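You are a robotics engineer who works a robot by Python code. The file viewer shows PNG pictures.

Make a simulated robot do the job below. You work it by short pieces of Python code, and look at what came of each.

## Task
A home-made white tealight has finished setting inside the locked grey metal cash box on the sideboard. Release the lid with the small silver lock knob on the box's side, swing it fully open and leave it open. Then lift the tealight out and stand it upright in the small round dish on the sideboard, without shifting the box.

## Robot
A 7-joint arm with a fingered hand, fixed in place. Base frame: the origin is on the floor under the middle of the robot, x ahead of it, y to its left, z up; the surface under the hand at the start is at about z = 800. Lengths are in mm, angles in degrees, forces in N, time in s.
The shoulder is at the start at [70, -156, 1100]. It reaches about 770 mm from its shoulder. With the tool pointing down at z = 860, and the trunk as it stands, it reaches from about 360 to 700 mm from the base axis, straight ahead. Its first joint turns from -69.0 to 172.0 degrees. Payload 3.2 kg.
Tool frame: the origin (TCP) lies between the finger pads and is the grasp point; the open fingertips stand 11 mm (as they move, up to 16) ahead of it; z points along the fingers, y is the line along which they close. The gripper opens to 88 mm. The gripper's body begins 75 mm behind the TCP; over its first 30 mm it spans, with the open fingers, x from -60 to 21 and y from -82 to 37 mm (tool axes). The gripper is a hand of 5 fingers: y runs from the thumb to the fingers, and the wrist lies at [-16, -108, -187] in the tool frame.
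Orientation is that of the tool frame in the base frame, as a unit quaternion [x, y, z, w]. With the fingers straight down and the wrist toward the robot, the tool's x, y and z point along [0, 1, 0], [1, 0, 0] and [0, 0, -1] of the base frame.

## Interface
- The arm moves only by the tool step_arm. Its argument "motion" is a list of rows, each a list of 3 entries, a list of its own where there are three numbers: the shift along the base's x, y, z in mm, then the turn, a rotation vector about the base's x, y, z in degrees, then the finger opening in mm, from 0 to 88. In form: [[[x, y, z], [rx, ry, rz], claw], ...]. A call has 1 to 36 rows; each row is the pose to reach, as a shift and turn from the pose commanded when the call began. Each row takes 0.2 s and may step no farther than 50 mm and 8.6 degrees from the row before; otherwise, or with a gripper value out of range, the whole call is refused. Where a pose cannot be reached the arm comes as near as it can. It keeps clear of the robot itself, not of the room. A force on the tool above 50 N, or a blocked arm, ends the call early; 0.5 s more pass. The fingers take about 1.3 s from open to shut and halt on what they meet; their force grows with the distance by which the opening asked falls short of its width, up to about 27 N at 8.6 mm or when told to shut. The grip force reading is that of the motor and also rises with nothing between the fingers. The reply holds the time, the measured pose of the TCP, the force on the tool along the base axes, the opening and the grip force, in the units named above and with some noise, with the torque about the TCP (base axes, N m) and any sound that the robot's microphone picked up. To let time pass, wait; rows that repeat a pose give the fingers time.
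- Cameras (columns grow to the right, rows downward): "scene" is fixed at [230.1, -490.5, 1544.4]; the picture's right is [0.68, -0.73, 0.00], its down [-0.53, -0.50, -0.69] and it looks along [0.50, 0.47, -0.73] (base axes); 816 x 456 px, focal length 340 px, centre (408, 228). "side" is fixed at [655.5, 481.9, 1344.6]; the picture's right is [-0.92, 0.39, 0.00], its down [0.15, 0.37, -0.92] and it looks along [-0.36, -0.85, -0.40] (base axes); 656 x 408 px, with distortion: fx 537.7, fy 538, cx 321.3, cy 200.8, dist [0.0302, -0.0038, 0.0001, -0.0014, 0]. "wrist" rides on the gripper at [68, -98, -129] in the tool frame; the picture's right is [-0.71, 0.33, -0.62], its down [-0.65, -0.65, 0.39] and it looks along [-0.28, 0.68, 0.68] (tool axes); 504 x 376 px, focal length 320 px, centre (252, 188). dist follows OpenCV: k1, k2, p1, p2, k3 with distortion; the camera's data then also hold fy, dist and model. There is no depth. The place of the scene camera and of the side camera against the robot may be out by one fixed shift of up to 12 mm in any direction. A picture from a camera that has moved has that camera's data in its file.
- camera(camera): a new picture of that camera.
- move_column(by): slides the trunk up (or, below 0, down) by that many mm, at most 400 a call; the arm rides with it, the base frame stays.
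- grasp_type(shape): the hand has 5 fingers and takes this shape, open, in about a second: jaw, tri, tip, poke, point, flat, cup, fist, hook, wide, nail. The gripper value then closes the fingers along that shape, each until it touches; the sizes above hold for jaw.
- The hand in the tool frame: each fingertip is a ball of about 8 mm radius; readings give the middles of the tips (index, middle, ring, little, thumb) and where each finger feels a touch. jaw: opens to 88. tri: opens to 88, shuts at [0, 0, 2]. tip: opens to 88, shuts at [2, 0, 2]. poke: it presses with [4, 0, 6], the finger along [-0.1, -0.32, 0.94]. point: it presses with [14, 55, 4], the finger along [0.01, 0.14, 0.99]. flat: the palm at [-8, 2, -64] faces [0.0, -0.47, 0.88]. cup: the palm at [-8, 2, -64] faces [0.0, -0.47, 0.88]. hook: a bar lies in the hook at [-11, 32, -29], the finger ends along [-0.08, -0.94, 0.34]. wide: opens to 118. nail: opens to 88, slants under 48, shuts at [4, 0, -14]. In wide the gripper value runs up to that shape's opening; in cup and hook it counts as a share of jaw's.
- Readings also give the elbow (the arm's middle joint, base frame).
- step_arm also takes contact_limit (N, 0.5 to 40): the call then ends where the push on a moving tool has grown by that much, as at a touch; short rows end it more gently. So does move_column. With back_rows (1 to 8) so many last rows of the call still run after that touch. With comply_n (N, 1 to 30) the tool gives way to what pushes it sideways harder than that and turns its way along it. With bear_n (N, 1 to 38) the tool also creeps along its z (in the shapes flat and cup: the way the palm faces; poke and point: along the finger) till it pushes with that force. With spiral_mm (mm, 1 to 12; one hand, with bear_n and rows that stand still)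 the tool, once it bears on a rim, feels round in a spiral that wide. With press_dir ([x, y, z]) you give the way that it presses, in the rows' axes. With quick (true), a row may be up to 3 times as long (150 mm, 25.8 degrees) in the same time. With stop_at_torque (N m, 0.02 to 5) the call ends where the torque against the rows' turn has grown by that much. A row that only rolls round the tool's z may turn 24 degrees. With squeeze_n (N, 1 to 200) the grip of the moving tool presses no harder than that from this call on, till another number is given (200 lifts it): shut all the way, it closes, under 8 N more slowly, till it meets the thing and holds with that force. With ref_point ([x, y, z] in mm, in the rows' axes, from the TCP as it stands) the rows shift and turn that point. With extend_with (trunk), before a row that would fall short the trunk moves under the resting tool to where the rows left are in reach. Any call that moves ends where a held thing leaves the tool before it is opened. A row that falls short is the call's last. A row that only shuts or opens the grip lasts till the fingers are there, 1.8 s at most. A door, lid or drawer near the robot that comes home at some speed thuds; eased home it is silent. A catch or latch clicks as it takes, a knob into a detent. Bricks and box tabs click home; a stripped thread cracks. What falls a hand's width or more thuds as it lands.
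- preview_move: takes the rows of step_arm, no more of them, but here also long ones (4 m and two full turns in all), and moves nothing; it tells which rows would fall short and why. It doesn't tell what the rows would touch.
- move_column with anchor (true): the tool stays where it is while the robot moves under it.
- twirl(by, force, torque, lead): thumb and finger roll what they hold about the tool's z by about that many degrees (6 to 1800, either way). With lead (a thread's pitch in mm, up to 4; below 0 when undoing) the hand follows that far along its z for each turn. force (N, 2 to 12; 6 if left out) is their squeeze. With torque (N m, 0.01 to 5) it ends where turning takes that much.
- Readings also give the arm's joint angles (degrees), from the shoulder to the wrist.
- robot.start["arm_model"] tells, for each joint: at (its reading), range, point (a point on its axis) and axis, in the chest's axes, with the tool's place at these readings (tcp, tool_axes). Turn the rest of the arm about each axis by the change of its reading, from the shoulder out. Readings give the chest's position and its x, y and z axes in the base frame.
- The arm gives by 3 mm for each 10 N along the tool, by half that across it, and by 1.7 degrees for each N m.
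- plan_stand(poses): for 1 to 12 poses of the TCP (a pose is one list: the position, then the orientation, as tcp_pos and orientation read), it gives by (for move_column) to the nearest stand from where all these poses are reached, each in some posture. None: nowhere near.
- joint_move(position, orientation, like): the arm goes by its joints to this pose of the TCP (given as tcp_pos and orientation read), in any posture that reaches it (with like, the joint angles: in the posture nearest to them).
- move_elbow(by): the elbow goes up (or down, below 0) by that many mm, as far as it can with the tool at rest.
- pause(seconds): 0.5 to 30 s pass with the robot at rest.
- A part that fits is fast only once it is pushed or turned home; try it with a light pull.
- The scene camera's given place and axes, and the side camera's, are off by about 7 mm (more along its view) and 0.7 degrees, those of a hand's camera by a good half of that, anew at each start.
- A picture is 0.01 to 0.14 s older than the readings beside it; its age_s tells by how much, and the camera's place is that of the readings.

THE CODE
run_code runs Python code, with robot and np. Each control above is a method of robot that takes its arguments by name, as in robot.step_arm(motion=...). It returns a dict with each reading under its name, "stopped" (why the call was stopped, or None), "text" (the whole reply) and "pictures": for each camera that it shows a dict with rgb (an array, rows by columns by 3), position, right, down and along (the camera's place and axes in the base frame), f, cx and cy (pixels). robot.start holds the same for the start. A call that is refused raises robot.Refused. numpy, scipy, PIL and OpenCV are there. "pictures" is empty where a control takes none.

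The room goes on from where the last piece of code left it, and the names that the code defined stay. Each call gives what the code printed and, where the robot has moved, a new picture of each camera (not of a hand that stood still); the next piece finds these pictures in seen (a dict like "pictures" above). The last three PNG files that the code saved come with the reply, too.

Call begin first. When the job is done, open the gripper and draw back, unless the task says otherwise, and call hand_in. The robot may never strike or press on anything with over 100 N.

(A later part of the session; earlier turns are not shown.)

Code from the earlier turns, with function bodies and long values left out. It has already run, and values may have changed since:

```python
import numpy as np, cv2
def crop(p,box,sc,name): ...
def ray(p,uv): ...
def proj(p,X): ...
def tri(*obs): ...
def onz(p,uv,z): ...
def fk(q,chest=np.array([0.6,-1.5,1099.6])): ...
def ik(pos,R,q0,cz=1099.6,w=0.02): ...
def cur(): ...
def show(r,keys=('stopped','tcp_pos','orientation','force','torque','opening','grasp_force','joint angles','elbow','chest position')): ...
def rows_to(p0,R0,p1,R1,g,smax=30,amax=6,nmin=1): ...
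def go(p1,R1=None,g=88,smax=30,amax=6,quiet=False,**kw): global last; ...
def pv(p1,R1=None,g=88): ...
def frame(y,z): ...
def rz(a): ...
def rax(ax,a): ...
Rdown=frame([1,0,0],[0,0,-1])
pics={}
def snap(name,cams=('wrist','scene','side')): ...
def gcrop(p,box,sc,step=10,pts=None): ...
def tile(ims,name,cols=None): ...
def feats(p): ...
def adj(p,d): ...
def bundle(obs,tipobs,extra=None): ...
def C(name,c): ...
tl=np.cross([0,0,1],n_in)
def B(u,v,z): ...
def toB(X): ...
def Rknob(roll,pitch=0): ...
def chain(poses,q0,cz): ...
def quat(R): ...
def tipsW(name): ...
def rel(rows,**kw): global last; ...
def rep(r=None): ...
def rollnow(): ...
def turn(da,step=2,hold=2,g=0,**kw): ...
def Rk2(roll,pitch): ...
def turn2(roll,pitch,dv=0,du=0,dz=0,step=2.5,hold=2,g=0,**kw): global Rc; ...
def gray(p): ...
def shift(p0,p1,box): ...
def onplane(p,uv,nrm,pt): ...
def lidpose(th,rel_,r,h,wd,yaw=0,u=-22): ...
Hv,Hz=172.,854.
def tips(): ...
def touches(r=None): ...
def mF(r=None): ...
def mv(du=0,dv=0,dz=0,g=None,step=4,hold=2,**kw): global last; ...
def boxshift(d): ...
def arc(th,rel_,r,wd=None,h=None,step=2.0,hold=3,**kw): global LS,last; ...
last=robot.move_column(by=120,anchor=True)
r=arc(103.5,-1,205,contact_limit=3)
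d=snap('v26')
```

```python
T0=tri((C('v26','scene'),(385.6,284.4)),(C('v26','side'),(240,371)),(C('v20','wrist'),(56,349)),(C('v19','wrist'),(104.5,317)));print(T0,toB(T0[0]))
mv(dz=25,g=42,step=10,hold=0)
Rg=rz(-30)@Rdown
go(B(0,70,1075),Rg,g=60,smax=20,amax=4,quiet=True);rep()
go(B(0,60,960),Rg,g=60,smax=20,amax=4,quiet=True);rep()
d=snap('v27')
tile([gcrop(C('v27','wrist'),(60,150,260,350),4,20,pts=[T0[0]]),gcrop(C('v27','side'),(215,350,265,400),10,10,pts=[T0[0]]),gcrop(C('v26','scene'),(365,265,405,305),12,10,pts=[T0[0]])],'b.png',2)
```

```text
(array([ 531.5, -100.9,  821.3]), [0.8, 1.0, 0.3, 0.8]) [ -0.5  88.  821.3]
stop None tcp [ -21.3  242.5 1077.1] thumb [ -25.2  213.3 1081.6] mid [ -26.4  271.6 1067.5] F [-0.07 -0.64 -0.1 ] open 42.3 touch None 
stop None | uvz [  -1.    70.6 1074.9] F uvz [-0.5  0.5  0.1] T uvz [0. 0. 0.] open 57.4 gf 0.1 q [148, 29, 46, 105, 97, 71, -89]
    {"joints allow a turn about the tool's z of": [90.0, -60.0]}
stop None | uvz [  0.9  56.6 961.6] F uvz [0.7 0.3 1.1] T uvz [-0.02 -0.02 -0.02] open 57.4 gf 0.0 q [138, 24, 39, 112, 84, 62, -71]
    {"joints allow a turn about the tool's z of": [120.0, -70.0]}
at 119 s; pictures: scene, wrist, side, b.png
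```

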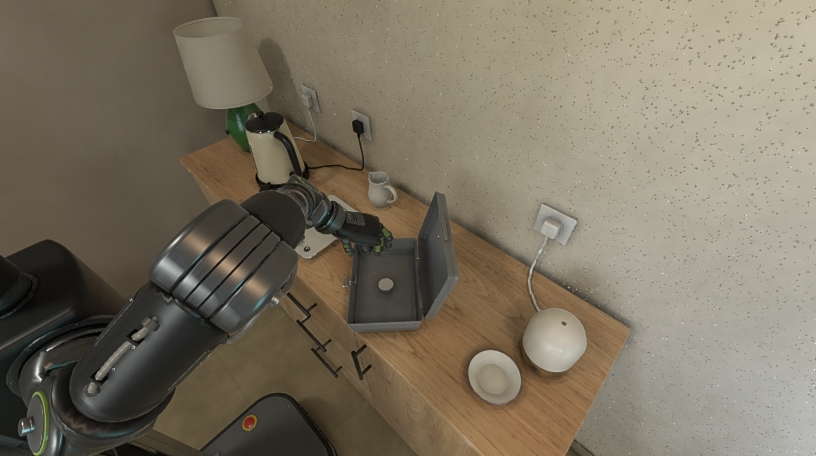

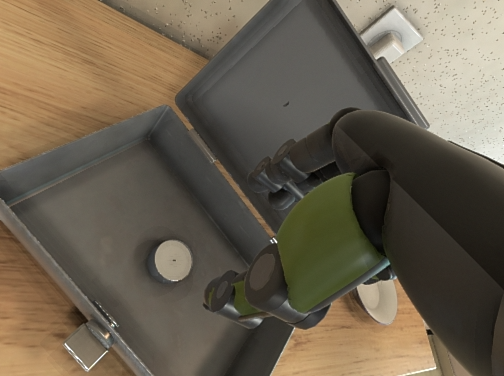

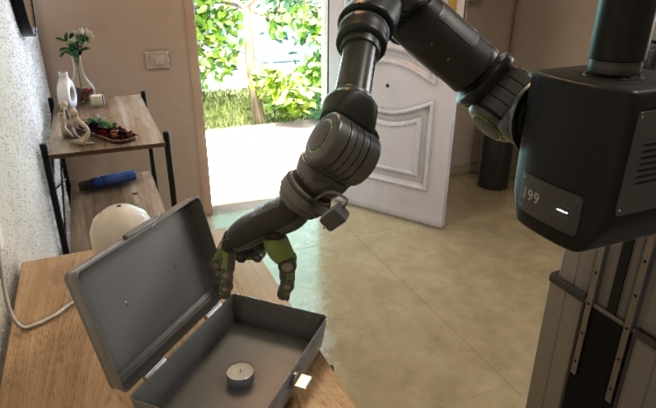

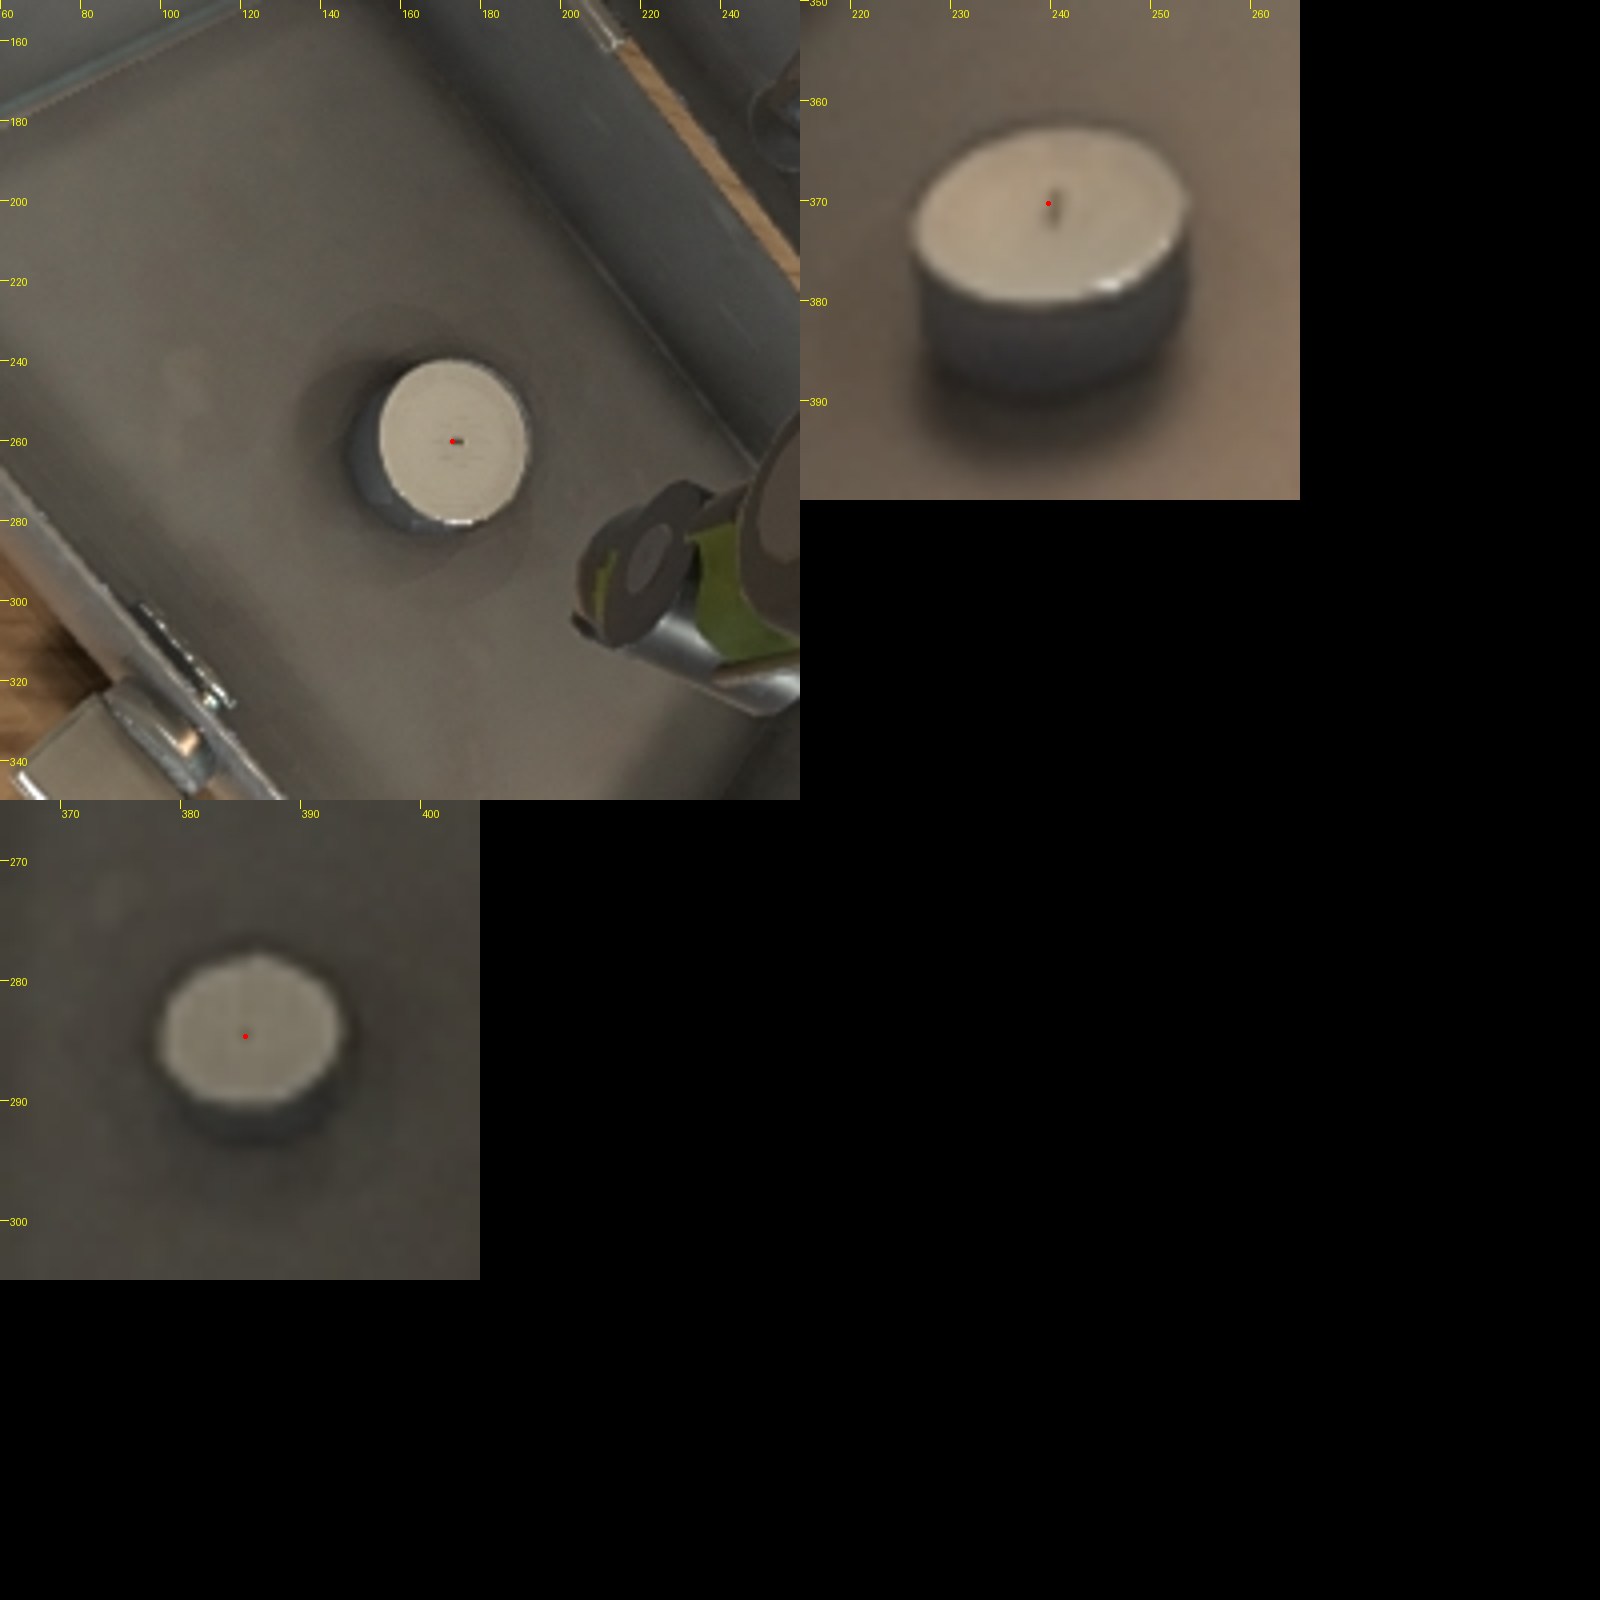

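```python
print('diffuser top',tri((C('v26','scene'),(563.6,323.4)),(C('v22','side'),(119,206)),(C('v2','wrist'),(395,339.5))))
print('diam',np.linalg.norm(onz(C('v27','wrist'),(154.5,259),821)-onz(C('v27','wrist'),(191.8,262),821)),np.linalg.norm(onz(C('v27','wrist'),(172,239.7),821)-onz(C('v27','wrist'),(174,281),821)))
go(B(0,60,1075),Rg,g=60,smax=25,quiet=True);rep()
pv([490,-440,1075],Rg,60)
print(chain([(np.array([525,-429,z]),Rg) for z in(1000,900,825)],last['joint angles'],1144))
```

```text
diffuser top (array([ 651.2, -476.4,  938.9]), [3.0, 2.2, 0.8])
diam 36.91097397793777 37.77194726248571
stop None | uvz [  -0.1   59.9 1074.1] F uvz [-0.4 -0.3  0.3] T uvz [-0.01 -0.01 -0.01] open 57.4 gf 0.0 q [148, 29, 46, 106, 97, 72, -87]
    {"joints allow a turn about the tool's z of": [90.0, -60.0]}
every row is in reach
fingertips at the last pose, as now bent (base frame): [[529.0, -452.0, 1072.0], [522.0, -469.0, 1071.0], [476.0, -464.0, 1123.0], [467.0, -475.0, 1128.0], [460.0, -423.0, 1073.0]]
[([141, 82, 42, 92, 72, 63, -137], np.float64(0.0), 28, [[120, -400, 1173], [424, -389, 1187]]), ([130, 80, 36, 91, 67, 48, -128], np.float64(0.0), 40, [[130, -399, 1164], [424, -389, 1087]]), ([116, 73, 34, 86, 62, 34, -116], np.float64(0.0), 54, [[159, -390, 1161], [424, -389, 1012]])]
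at 120 s; pictures: scene, wrist, side
```

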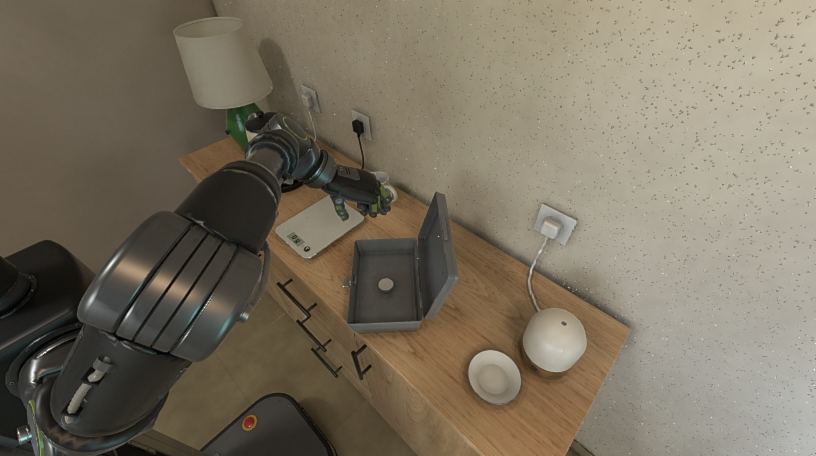

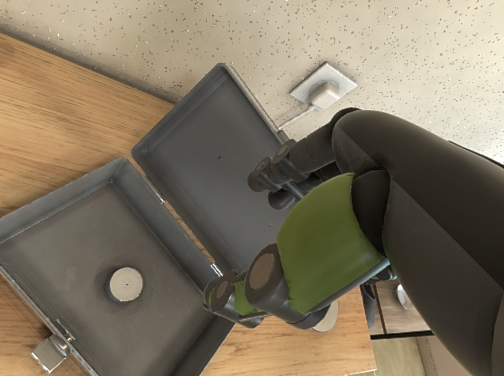

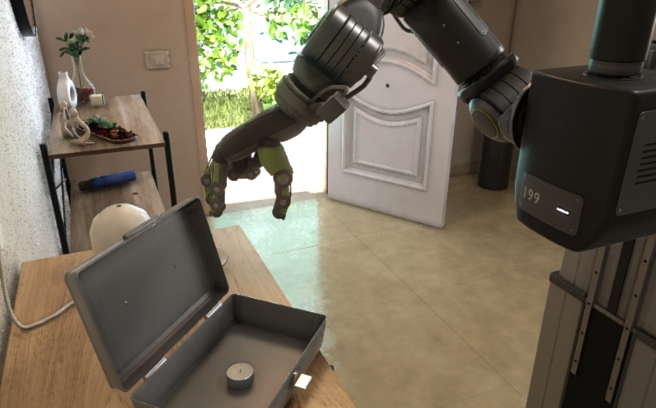

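```python
snap('v28')
go([485,-440,1075],Rg,g=60,smax=30,quiet=True);rep()
d=snap('v29')
go([495,-430,940],Rg,g=60,smax=20,quiet=True);rep()
d=snap('v30')
Dc=np.array([525.5,-429,821])
tile([gcrop(C('v29','wrist'),(70,200,220,350),5,20,pts=[Dc]),gcrop(C('v30','wrist'),(90,160,260,330),5,20,pts=[Dc]),gcrop(C('start','side'),(165,235,235,290),11,10,pts=[Dc]),gcrop(C('start','scene'),(460,342,530,412),11,10,pts=[Dc])],'b.png',2)
```

```text
stop None | uvz [-271.8  296.2 1073.8] F uvz [ 0.1 -0.3  0.2] T uvz [0.01 0.03 0.01] open 57.4 gf 0.0 q [154, 88, 45, 95, 72, 79, -145]
    {"joints allow a turn about the tool's z of": [110.0, -20.0]}
stop None | uvz [-260.6  296.8  939.7] F uvz [0.5 0.4 0. ] T uvz [-0.04  0.04  0.03] open 57.4 gf 0.1 q [144, 93, 34, 100, 63, 61, -136]
    {"joints allow a turn about the tool's z of": [120.0, -20.0]}
at 125 s; pictures: scene, wrist, side, b.png
```

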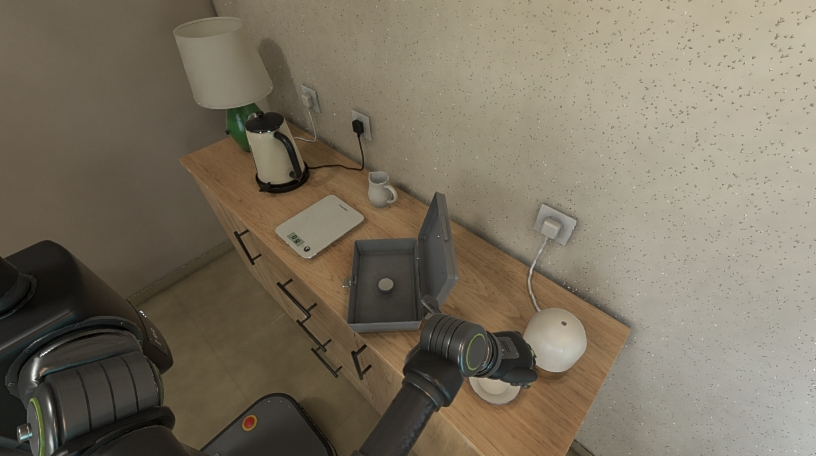

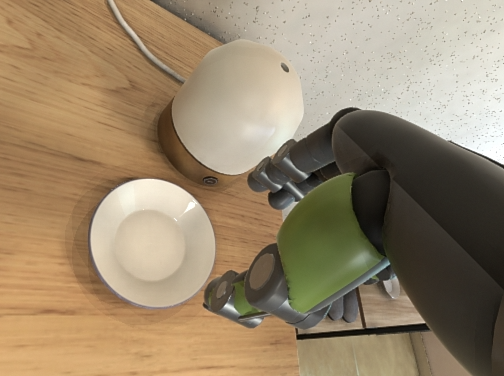

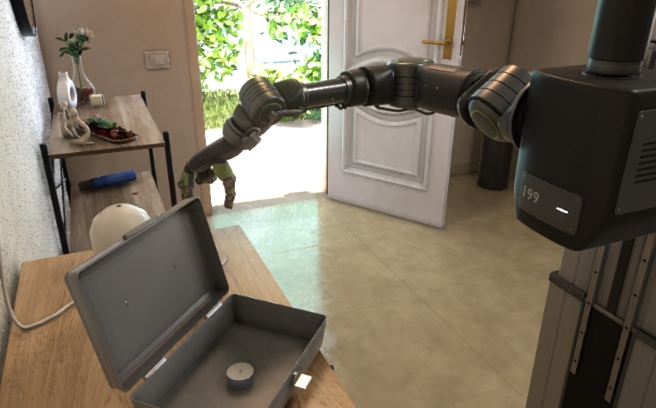

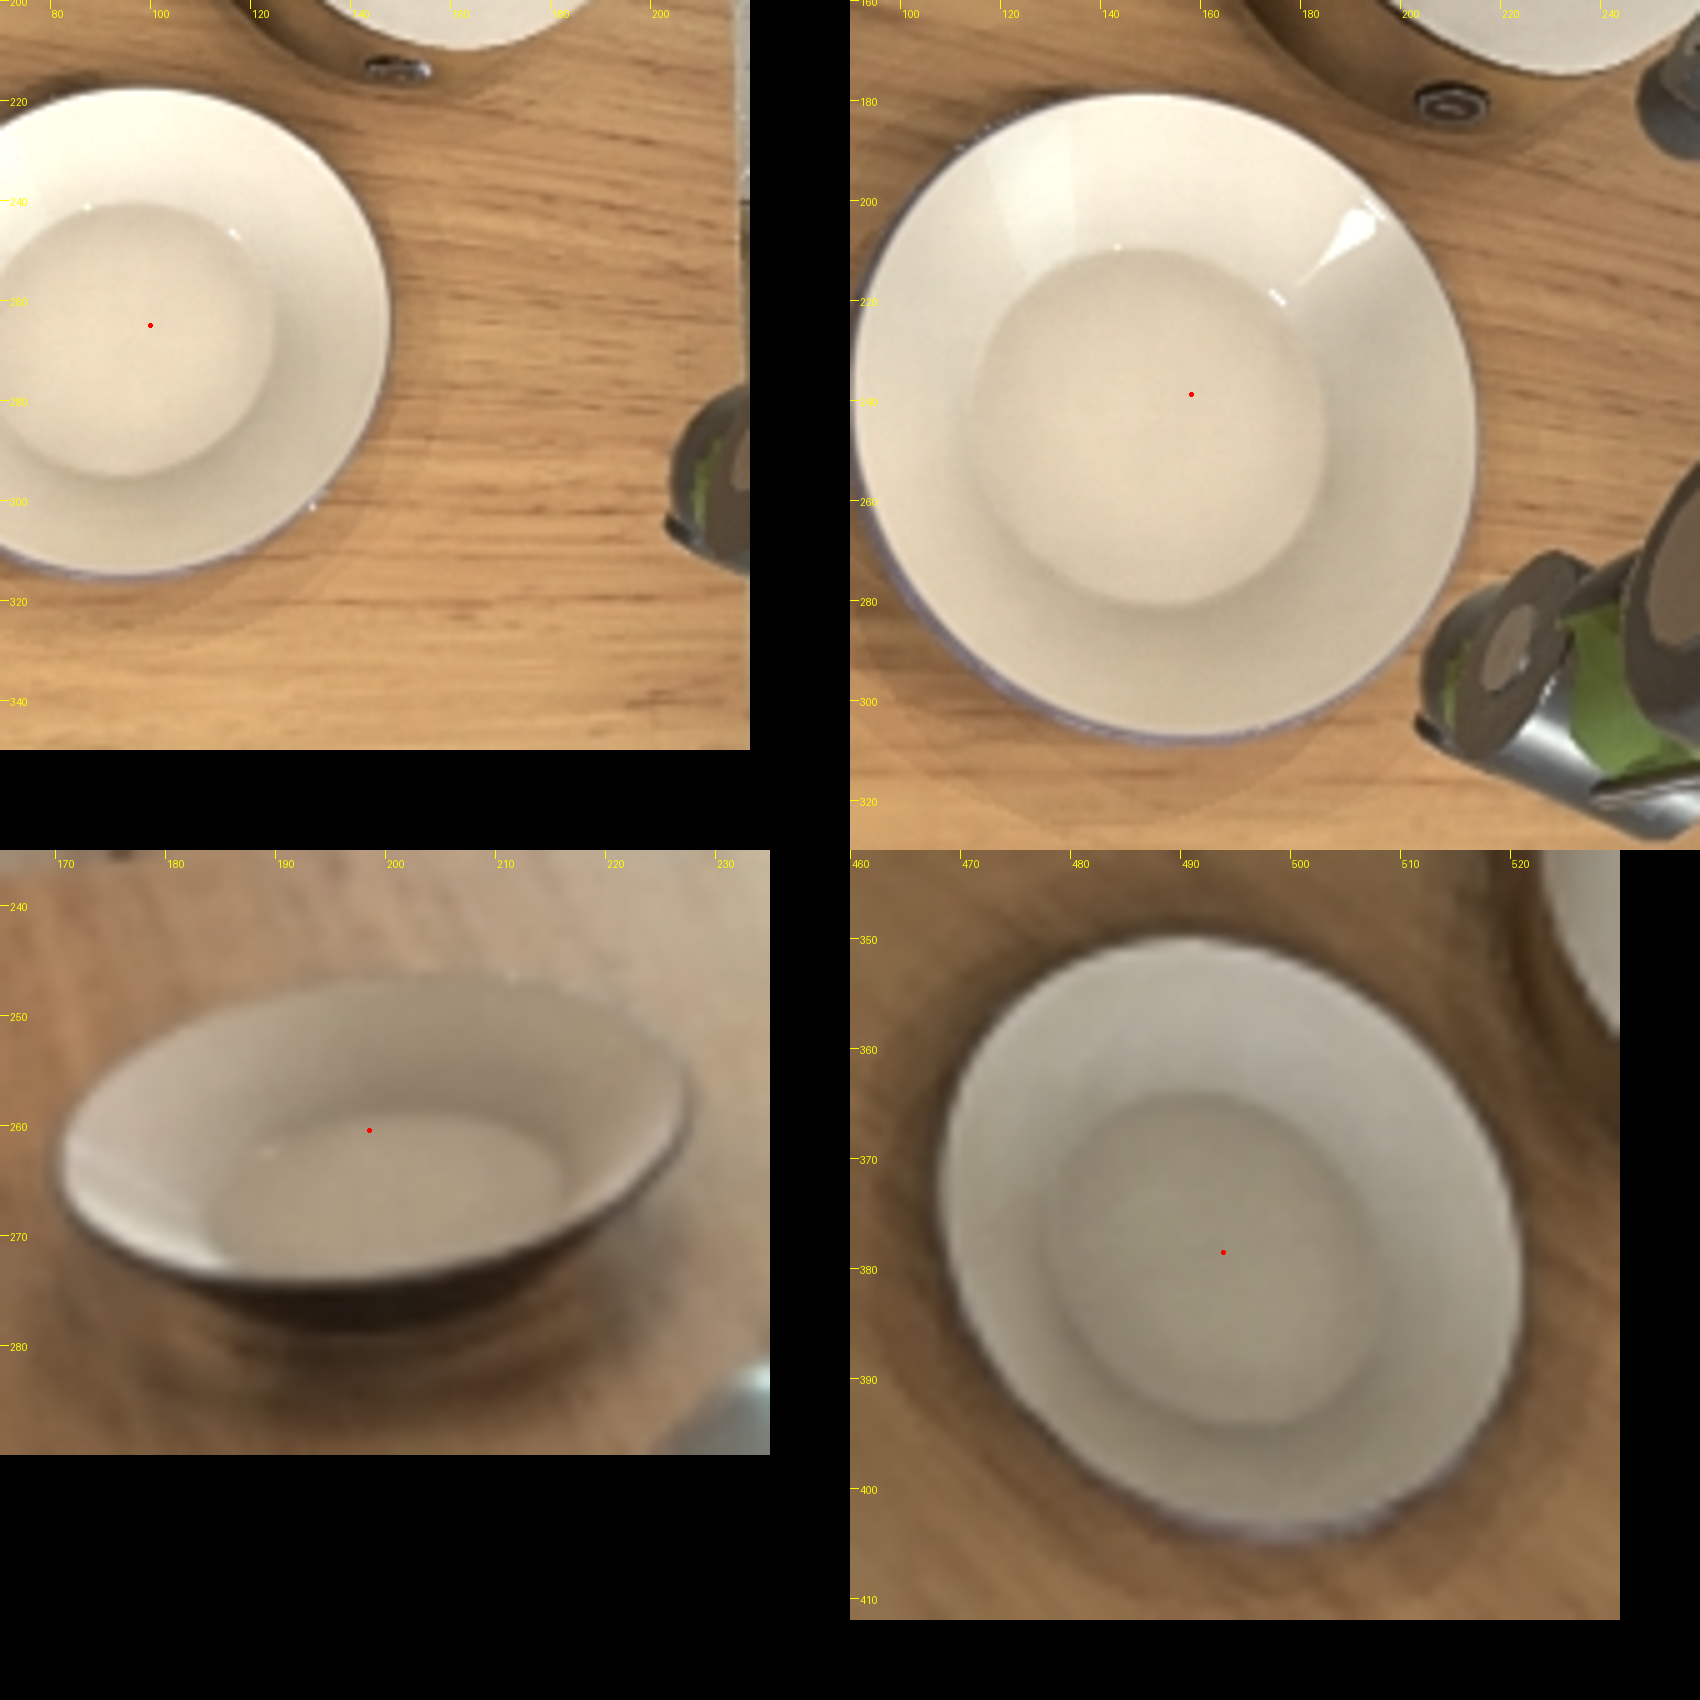

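```python
def circ(p,uvs,z):
    Q=np.array([onz(p,uv,z)[:2] for uv in uvs]);A=np.c_[2*Q,np.ones(len(Q))];x=np.linalg.lstsq(A,(Q**2).sum(1),rcond=None)[0]
    return x[:2].round(1),np.sqrt(x[2]+x[:2]@x[:2]).round(1)
for z in(805,809):
    print('flat',z,circ(C('v30','wrist'),[(113.5,243),(185.5,248),(148,209.5),(152,281)],z),circ(C('v29','wrist'),[(125.3,265),(97,240.3),(93,295),(71,254)],z),circ(C('start','scene'),[(477.7,377),(508.3,381),(491,364),(495.5,394.2)],z),circ(C('start','side'),[(183.8,268),(216,265.5),(202,258.7)],z))
for z in(818,822):
    print('rim',z,circ(C('v30','wrist'),[(89.5,238),(215.5,248),(148,178.5),(158,309)],z),circ(C('v29','wrist'),[(148.5,263),(98,217.3),(93,315.5),(70,225)],z),circ(C('start','scene'),[(467.7,372),(521.3,382),(490,349.5),(499,405)],z),circ(C('start','side'),[(170,263),(228,257.5),(203,246),(196,274.5)],z))
for nm,uvs in(('v27',[(154.5,259),(191.8,262),(172,239.7),(174,281)]),):
    print('tealight',circ(C(nm,'wrist'),uvs,821))
go([470,-420,1075],Rg,g=60,smax=25,quiet=True);rep()
go(B(0,70,1075),Rg,g=60,smax=30,quiet=True);rep()
go(B(0,80,900),Rg,g=60,smax=20,quiet=True);rep()
d=snap('v31')
tile([gcrop(C('v31','wrist'),(140,160,310,330),5,20,pts=[T0[0]]+tipsW('v31')),gcrop(C('v31','side'),(180,260,330,408),5,20,pts=[T0[0]]+tipsW('v31'))],'b.png',2)
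```

```text
flat 805 (array([ 525.9, -430.5]), np.float64(31.7)) (array([ 527.2, -430.5]), np.float64(31.4)) (array([ 530.6, -426.3]), np.float64(31.2)) (array([ 523.4, -432.8]), np.float64(30.4))
flat 809 (array([ 524.5, -428.8]), np.float64(31.3)) (array([ 526.3, -429.5]), np.float64(31.2)) (array([ 528.9, -426.6]), np.float64(31.0)) (array([ 524.4, -425.9]), np.float64(30.2))
rim 818 (array([ 526.8, -432. ]), np.float64(55.2)) (array([ 528. , -430.8]), np.float64(54.8)) (array([ 532. , -425.9]), np.float64(55.3)) (array([ 522.7, -437.3]), np.float64(54.7))
rim 822 (array([ 525.4, -430.3]), np.float64(54.3)) (array([ 527. , -429.8]), np.float64(54.3)) (array([ 530.3, -426.3]), np.float64(55.0)) (array([ 523.7, -430.2]), np.float64(54.4))
tealight (array([ 532.2, -101.8]), np.float64(18.7))
stop None | uvz [-269.4  267.2 1077.3] F uvz [1.3 0.1 0.3] T uvz [-0.    0.04  0.01] open 57.4 gf 0.0 q [155, 93, 48, 103, 69, 85, -142]
    {"joints allow a turn about the tool's z of": [120.0, -20.0]}
stop None | uvz [  -0.9   69.3 1073.7] F uvz [ 0.  -0.4  0.7] T uvz [-0.03 -0.03  0.  ] open 57.5 gf 0.1 q [136, 37, 59, 105, 87, 81, -88]
    {"joints allow a turn about the tool's z of": [90.0, -60.0]}
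stop None | uvz [  1.4  81.  897.6] F uvz [-0.1 -1.2 -1.1] T uvz [0.01 0.03 0.01] open 57.5 gf 0.1 q [118, 33, 48, 107, 66, 67, -70]
    {"joints allow a turn about the tool's z of": [110.0, -60.0]}
at 132 s; pictures: scene, wrist, side, b.png
```

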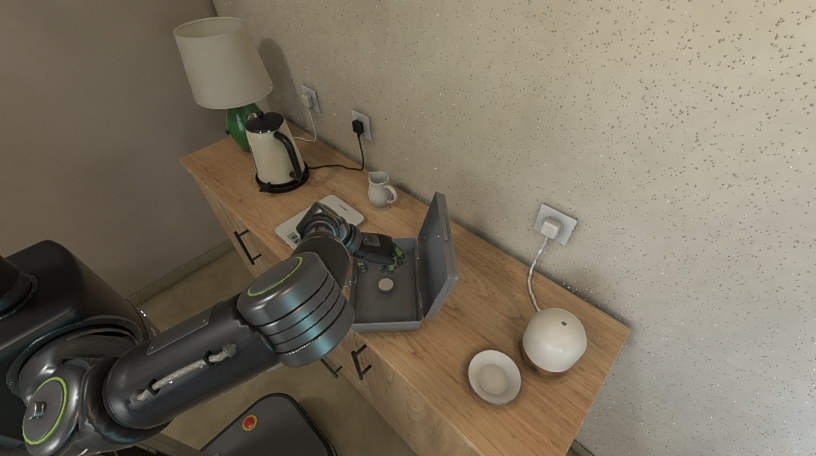

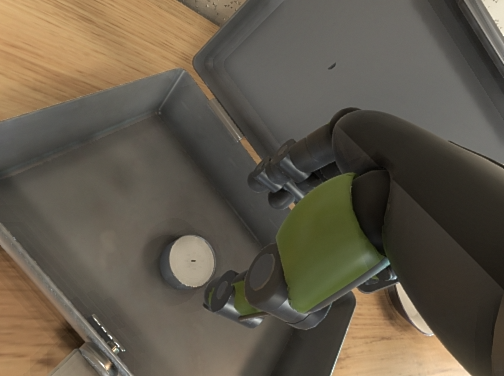

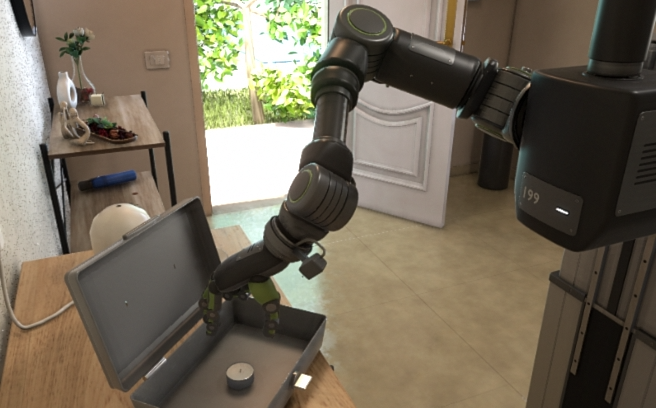

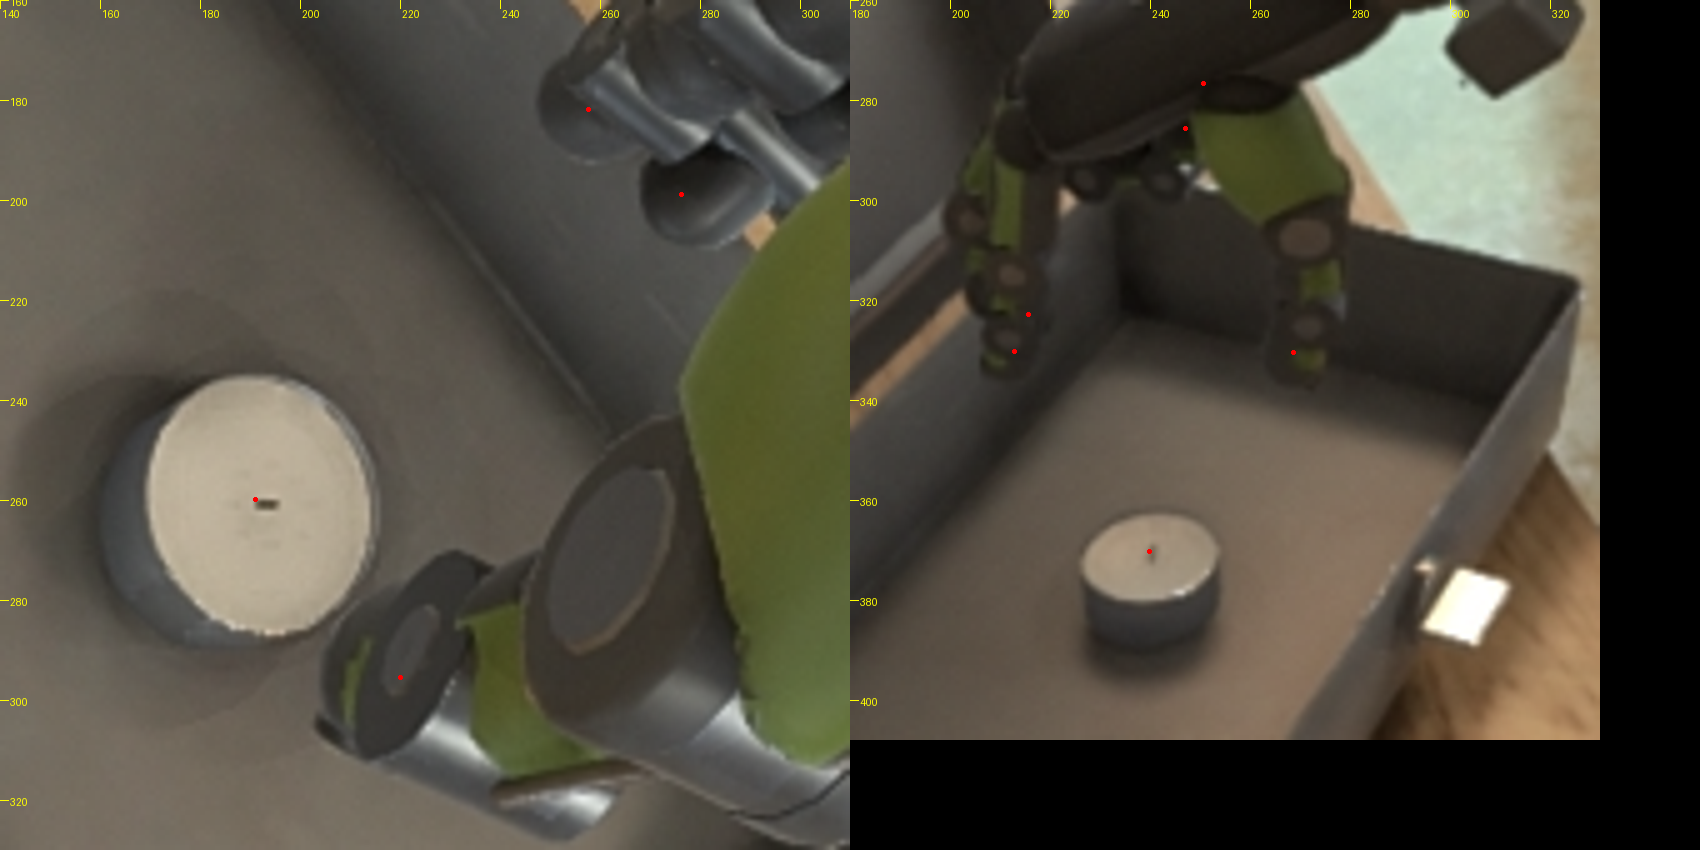

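```python
TC=np.array([531.8,-101.4,821.])
print(circ(C('v31','wrist'),[(169,259),(215.7,263),(190,234.5),(194,287)],821))
pg=TC-Rg@np.array([-0.3,0.9,0])
WD=60
go(np.r_[pg[:2],845],Rg,g=60,smax=10,quiet=True,contact_limit=4);rep()
go(np.r_[pg[:2],818],Rg,g=60,smax=4,quiet=True,contact_limit=3);rep()
print(last['tcp_pos'],tips())
d=snap('v32')
tile([gcrop(C('v32','wrist'),(170,160,340,330),5,20,pts=[TC]+tipsW('v32')),gcrop(C('v32','side'),(190,310,300,408),8,20,pts=[TC]+tipsW('v32'))],'b.png',2)
```

```text
(array([ 531.7, -103. ]), np.float64(19.1))
stop None | uvz [ -1.8  87.4 845.8] F uvz [ 0.2 -1.3  0. ] T uvz [-0.02  0.01  0.  ] open 57.5 gf 0.1 q [112, 30, 44, 104, 60, 62, -65]
    {"joints allow a turn about the tool's z of": [100.0, -60.0]}
stop None | uvz [ -1.   90.3 819.1] F uvz [ 0.4 -0.9 -0.2] T uvz [ 0.01 -0.01  0.01] open 57.5 gf 0.0 q [107, 29, 44, 101, 57, 61, -63]
    {"joints allow a turn about the tool's z of": [90.0, -150.0]}
[532.7, -102.9, 819.1] [array([ 16.1, 122.5, 817.3]), array([ -0.4, 128.5, 816. ]), array([-28.6,  92.9, 867. ]), array([-43.5,  95.3, 872.1]), array([-11.3,  53.5, 817.1])]
at 136 s; pictures: scene, wrist, side, b.png
```

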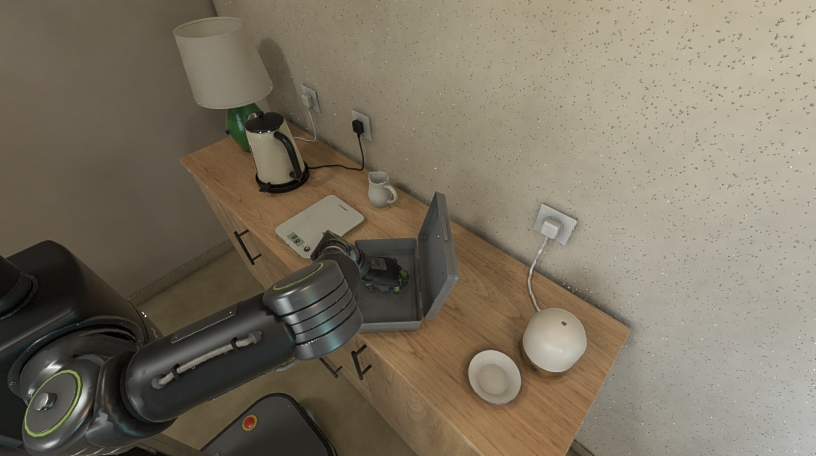

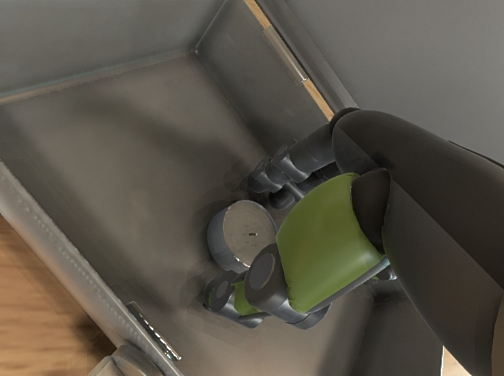

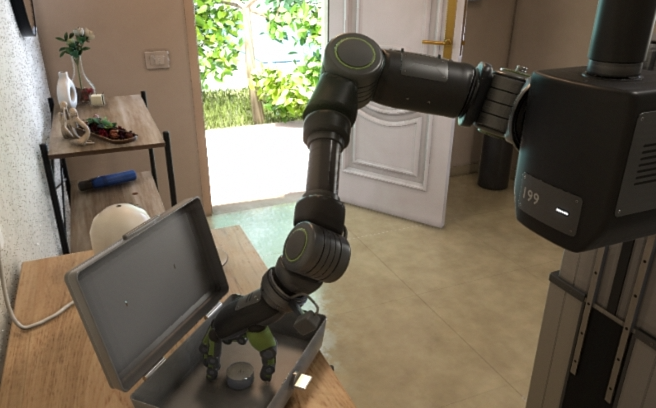

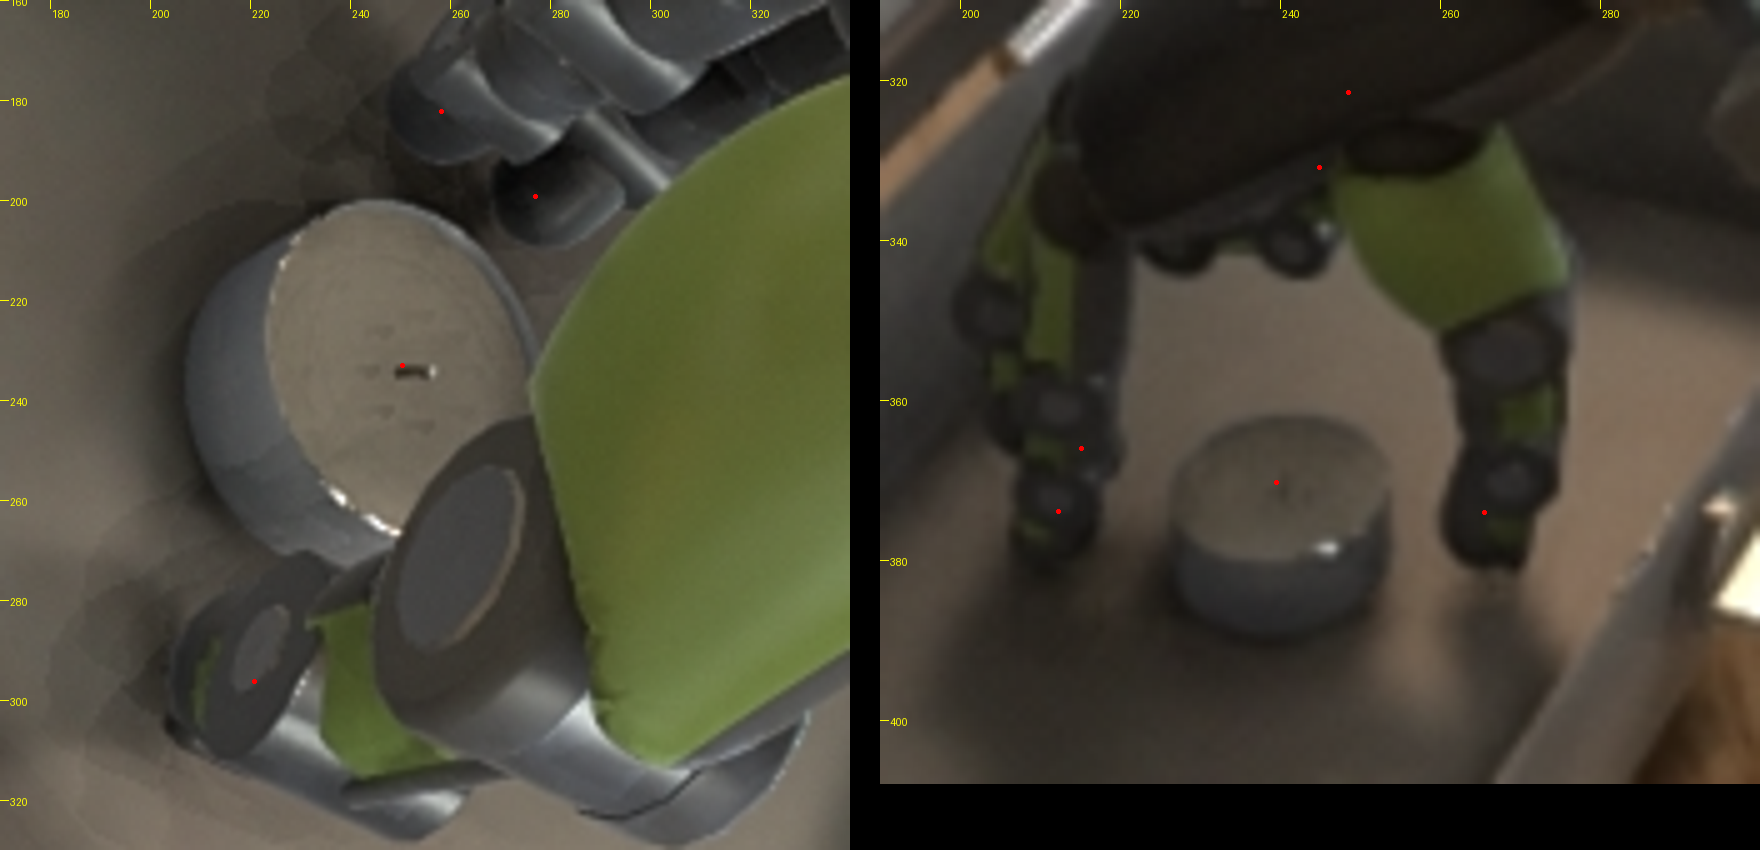

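```python
mv(dz=-1.5,g=60,hold=1,contact_limit=3)
mv(g=46,hold=1,squeeze_n=5)
mv(g=20,hold=5,squeeze_n=5);print(last['grasp_force'],last['fingertips'],last.get('touch'))
d=snap('v33')
tile([gcrop(C('v33','wrist'),(170,160,340,330),5,20,pts=[TC]+tipsW('v33')),gcrop(C('v33','side'),(190,310,300,408),8,20,pts=[TC]+tipsW('v33'))],'b.png',2)
```

```text
stop None tcp [ -0.8  87.7 819. ] thumb [-11.2  50.9 817.1] mid [ -0.  125.9 815.8] F [ 0.21 -0.49 -0.2 ] open 57.5 touch None 
stop None tcp [ -0.8  87.5 819. ] thumb [ -8.6  57.7 817.1] mid [ -1.3 119.7 816.1] F [-0.14 -0.2   0.05] open 46.2 touch None 
stop None tcp [ -0.6  87.8 818.9] thumb [ -7.1  64.2 817. ] mid [ -3.3 112.  815. ] F [0.09 0.08 0.78] open 31.2 touch [[10.1, 103.1, 817.4], [-3.8, 107.2, 814.7], None, None, [-5.5, 70.3, 816.9]] 
5.1 [[8.7, 22.6, 3.3], [-8.9, 22.7, 3.9], [-28.5, -5.2, -54.2], [-41.7, -7.1, -57.9], [-0.2, -24.4, 1.9]] [[6.4, 17.6, 1.5], [-8.1, 18.0, 4.2], None, None, [-0.2, -18.1, 2.0]]
at 140 s; pictures: scene, wrist, side, b.png
```

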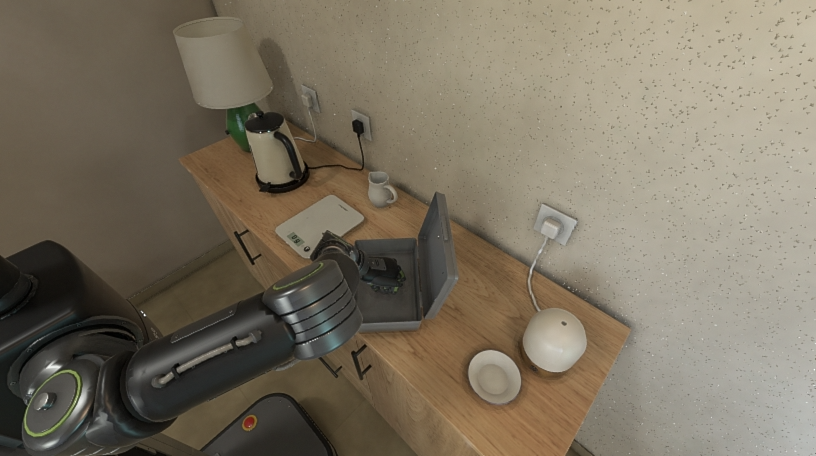

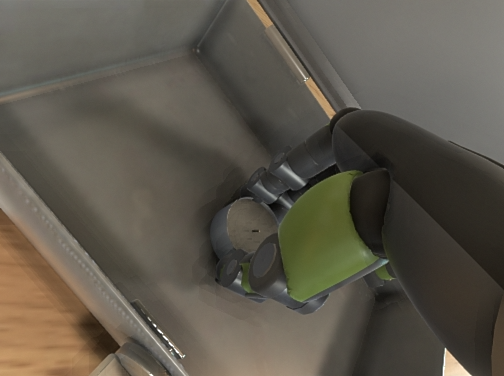

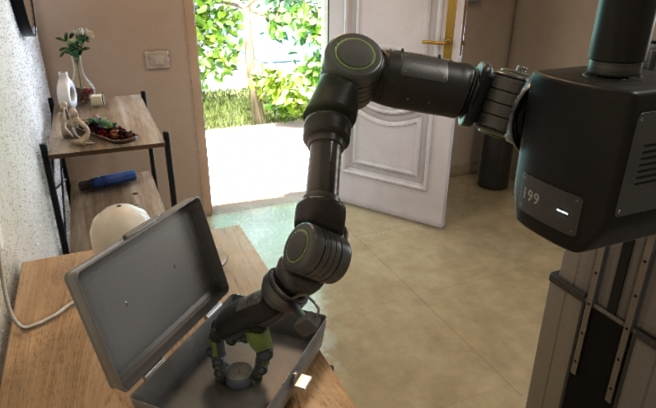

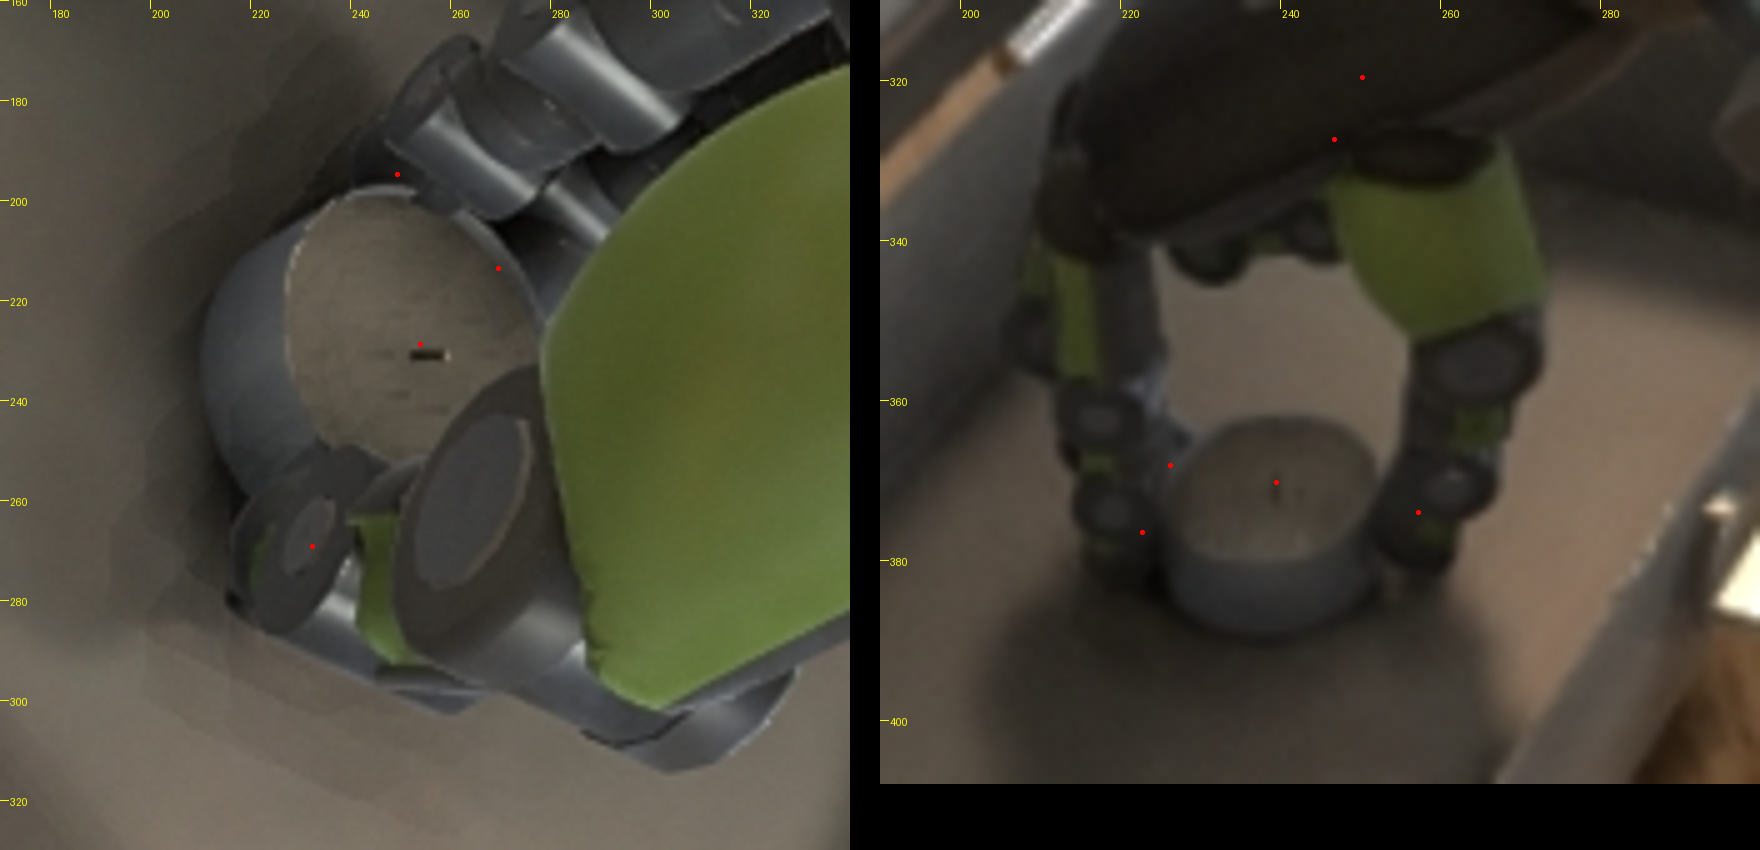

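```python
mv(dz=20,g=20,step=4,hold=1)
if not last['stopped']: mv(dz=70,dv=-10,g=20,step=10,hold=2)
print(last['grasp_force'],last['fingertips'],last.get('touch'))
d=snap('v34')
tile([gcrop(C('v34','wrist'),(170,160,340,330),5,20),gcrop(C('v34','side'),(190,260,300,358),8,20)],'b.png',2)
```

```text
stop None tcp [ -0.4  89.9 838. ] thumb [ -6.9  66.  834.9] mid [ -1.9 115.4 834.4] F [ 0.21  0.35 -0.1 ] open 30.9 touch [[11.2, 105.7, 837.6], [-3.2, 110.0, 834.1], None, None, [-4.7, 72.6, 836.3]] 
stop None tcp [ -1.3  78.7 908.5] thumb [ -7.8  54.8 905.4] mid [ -2.8 104.1 904.9] F [0.03 0.   0.21] open 30.9 touch [[10.7, 93.9, 907.1], [-4.1, 98.4, 904.5], None, None, [-6.1, 61.0, 907.5]] 
4.5 [[8.7, 22.6, 3.3], [-8.0, 24.2, 3.6], [-28.5, -5.2, -54.2], [-41.7, -7.1, -57.9], [-0.1, -24.8, 3.1]] [[7.6, 17.8, 1.4], [-7.8, 18.3, 4.0], None, None, [-0.1, -18.3, 1.0]]
at 144 s; pictures: scene, wrist, side, b.png
```

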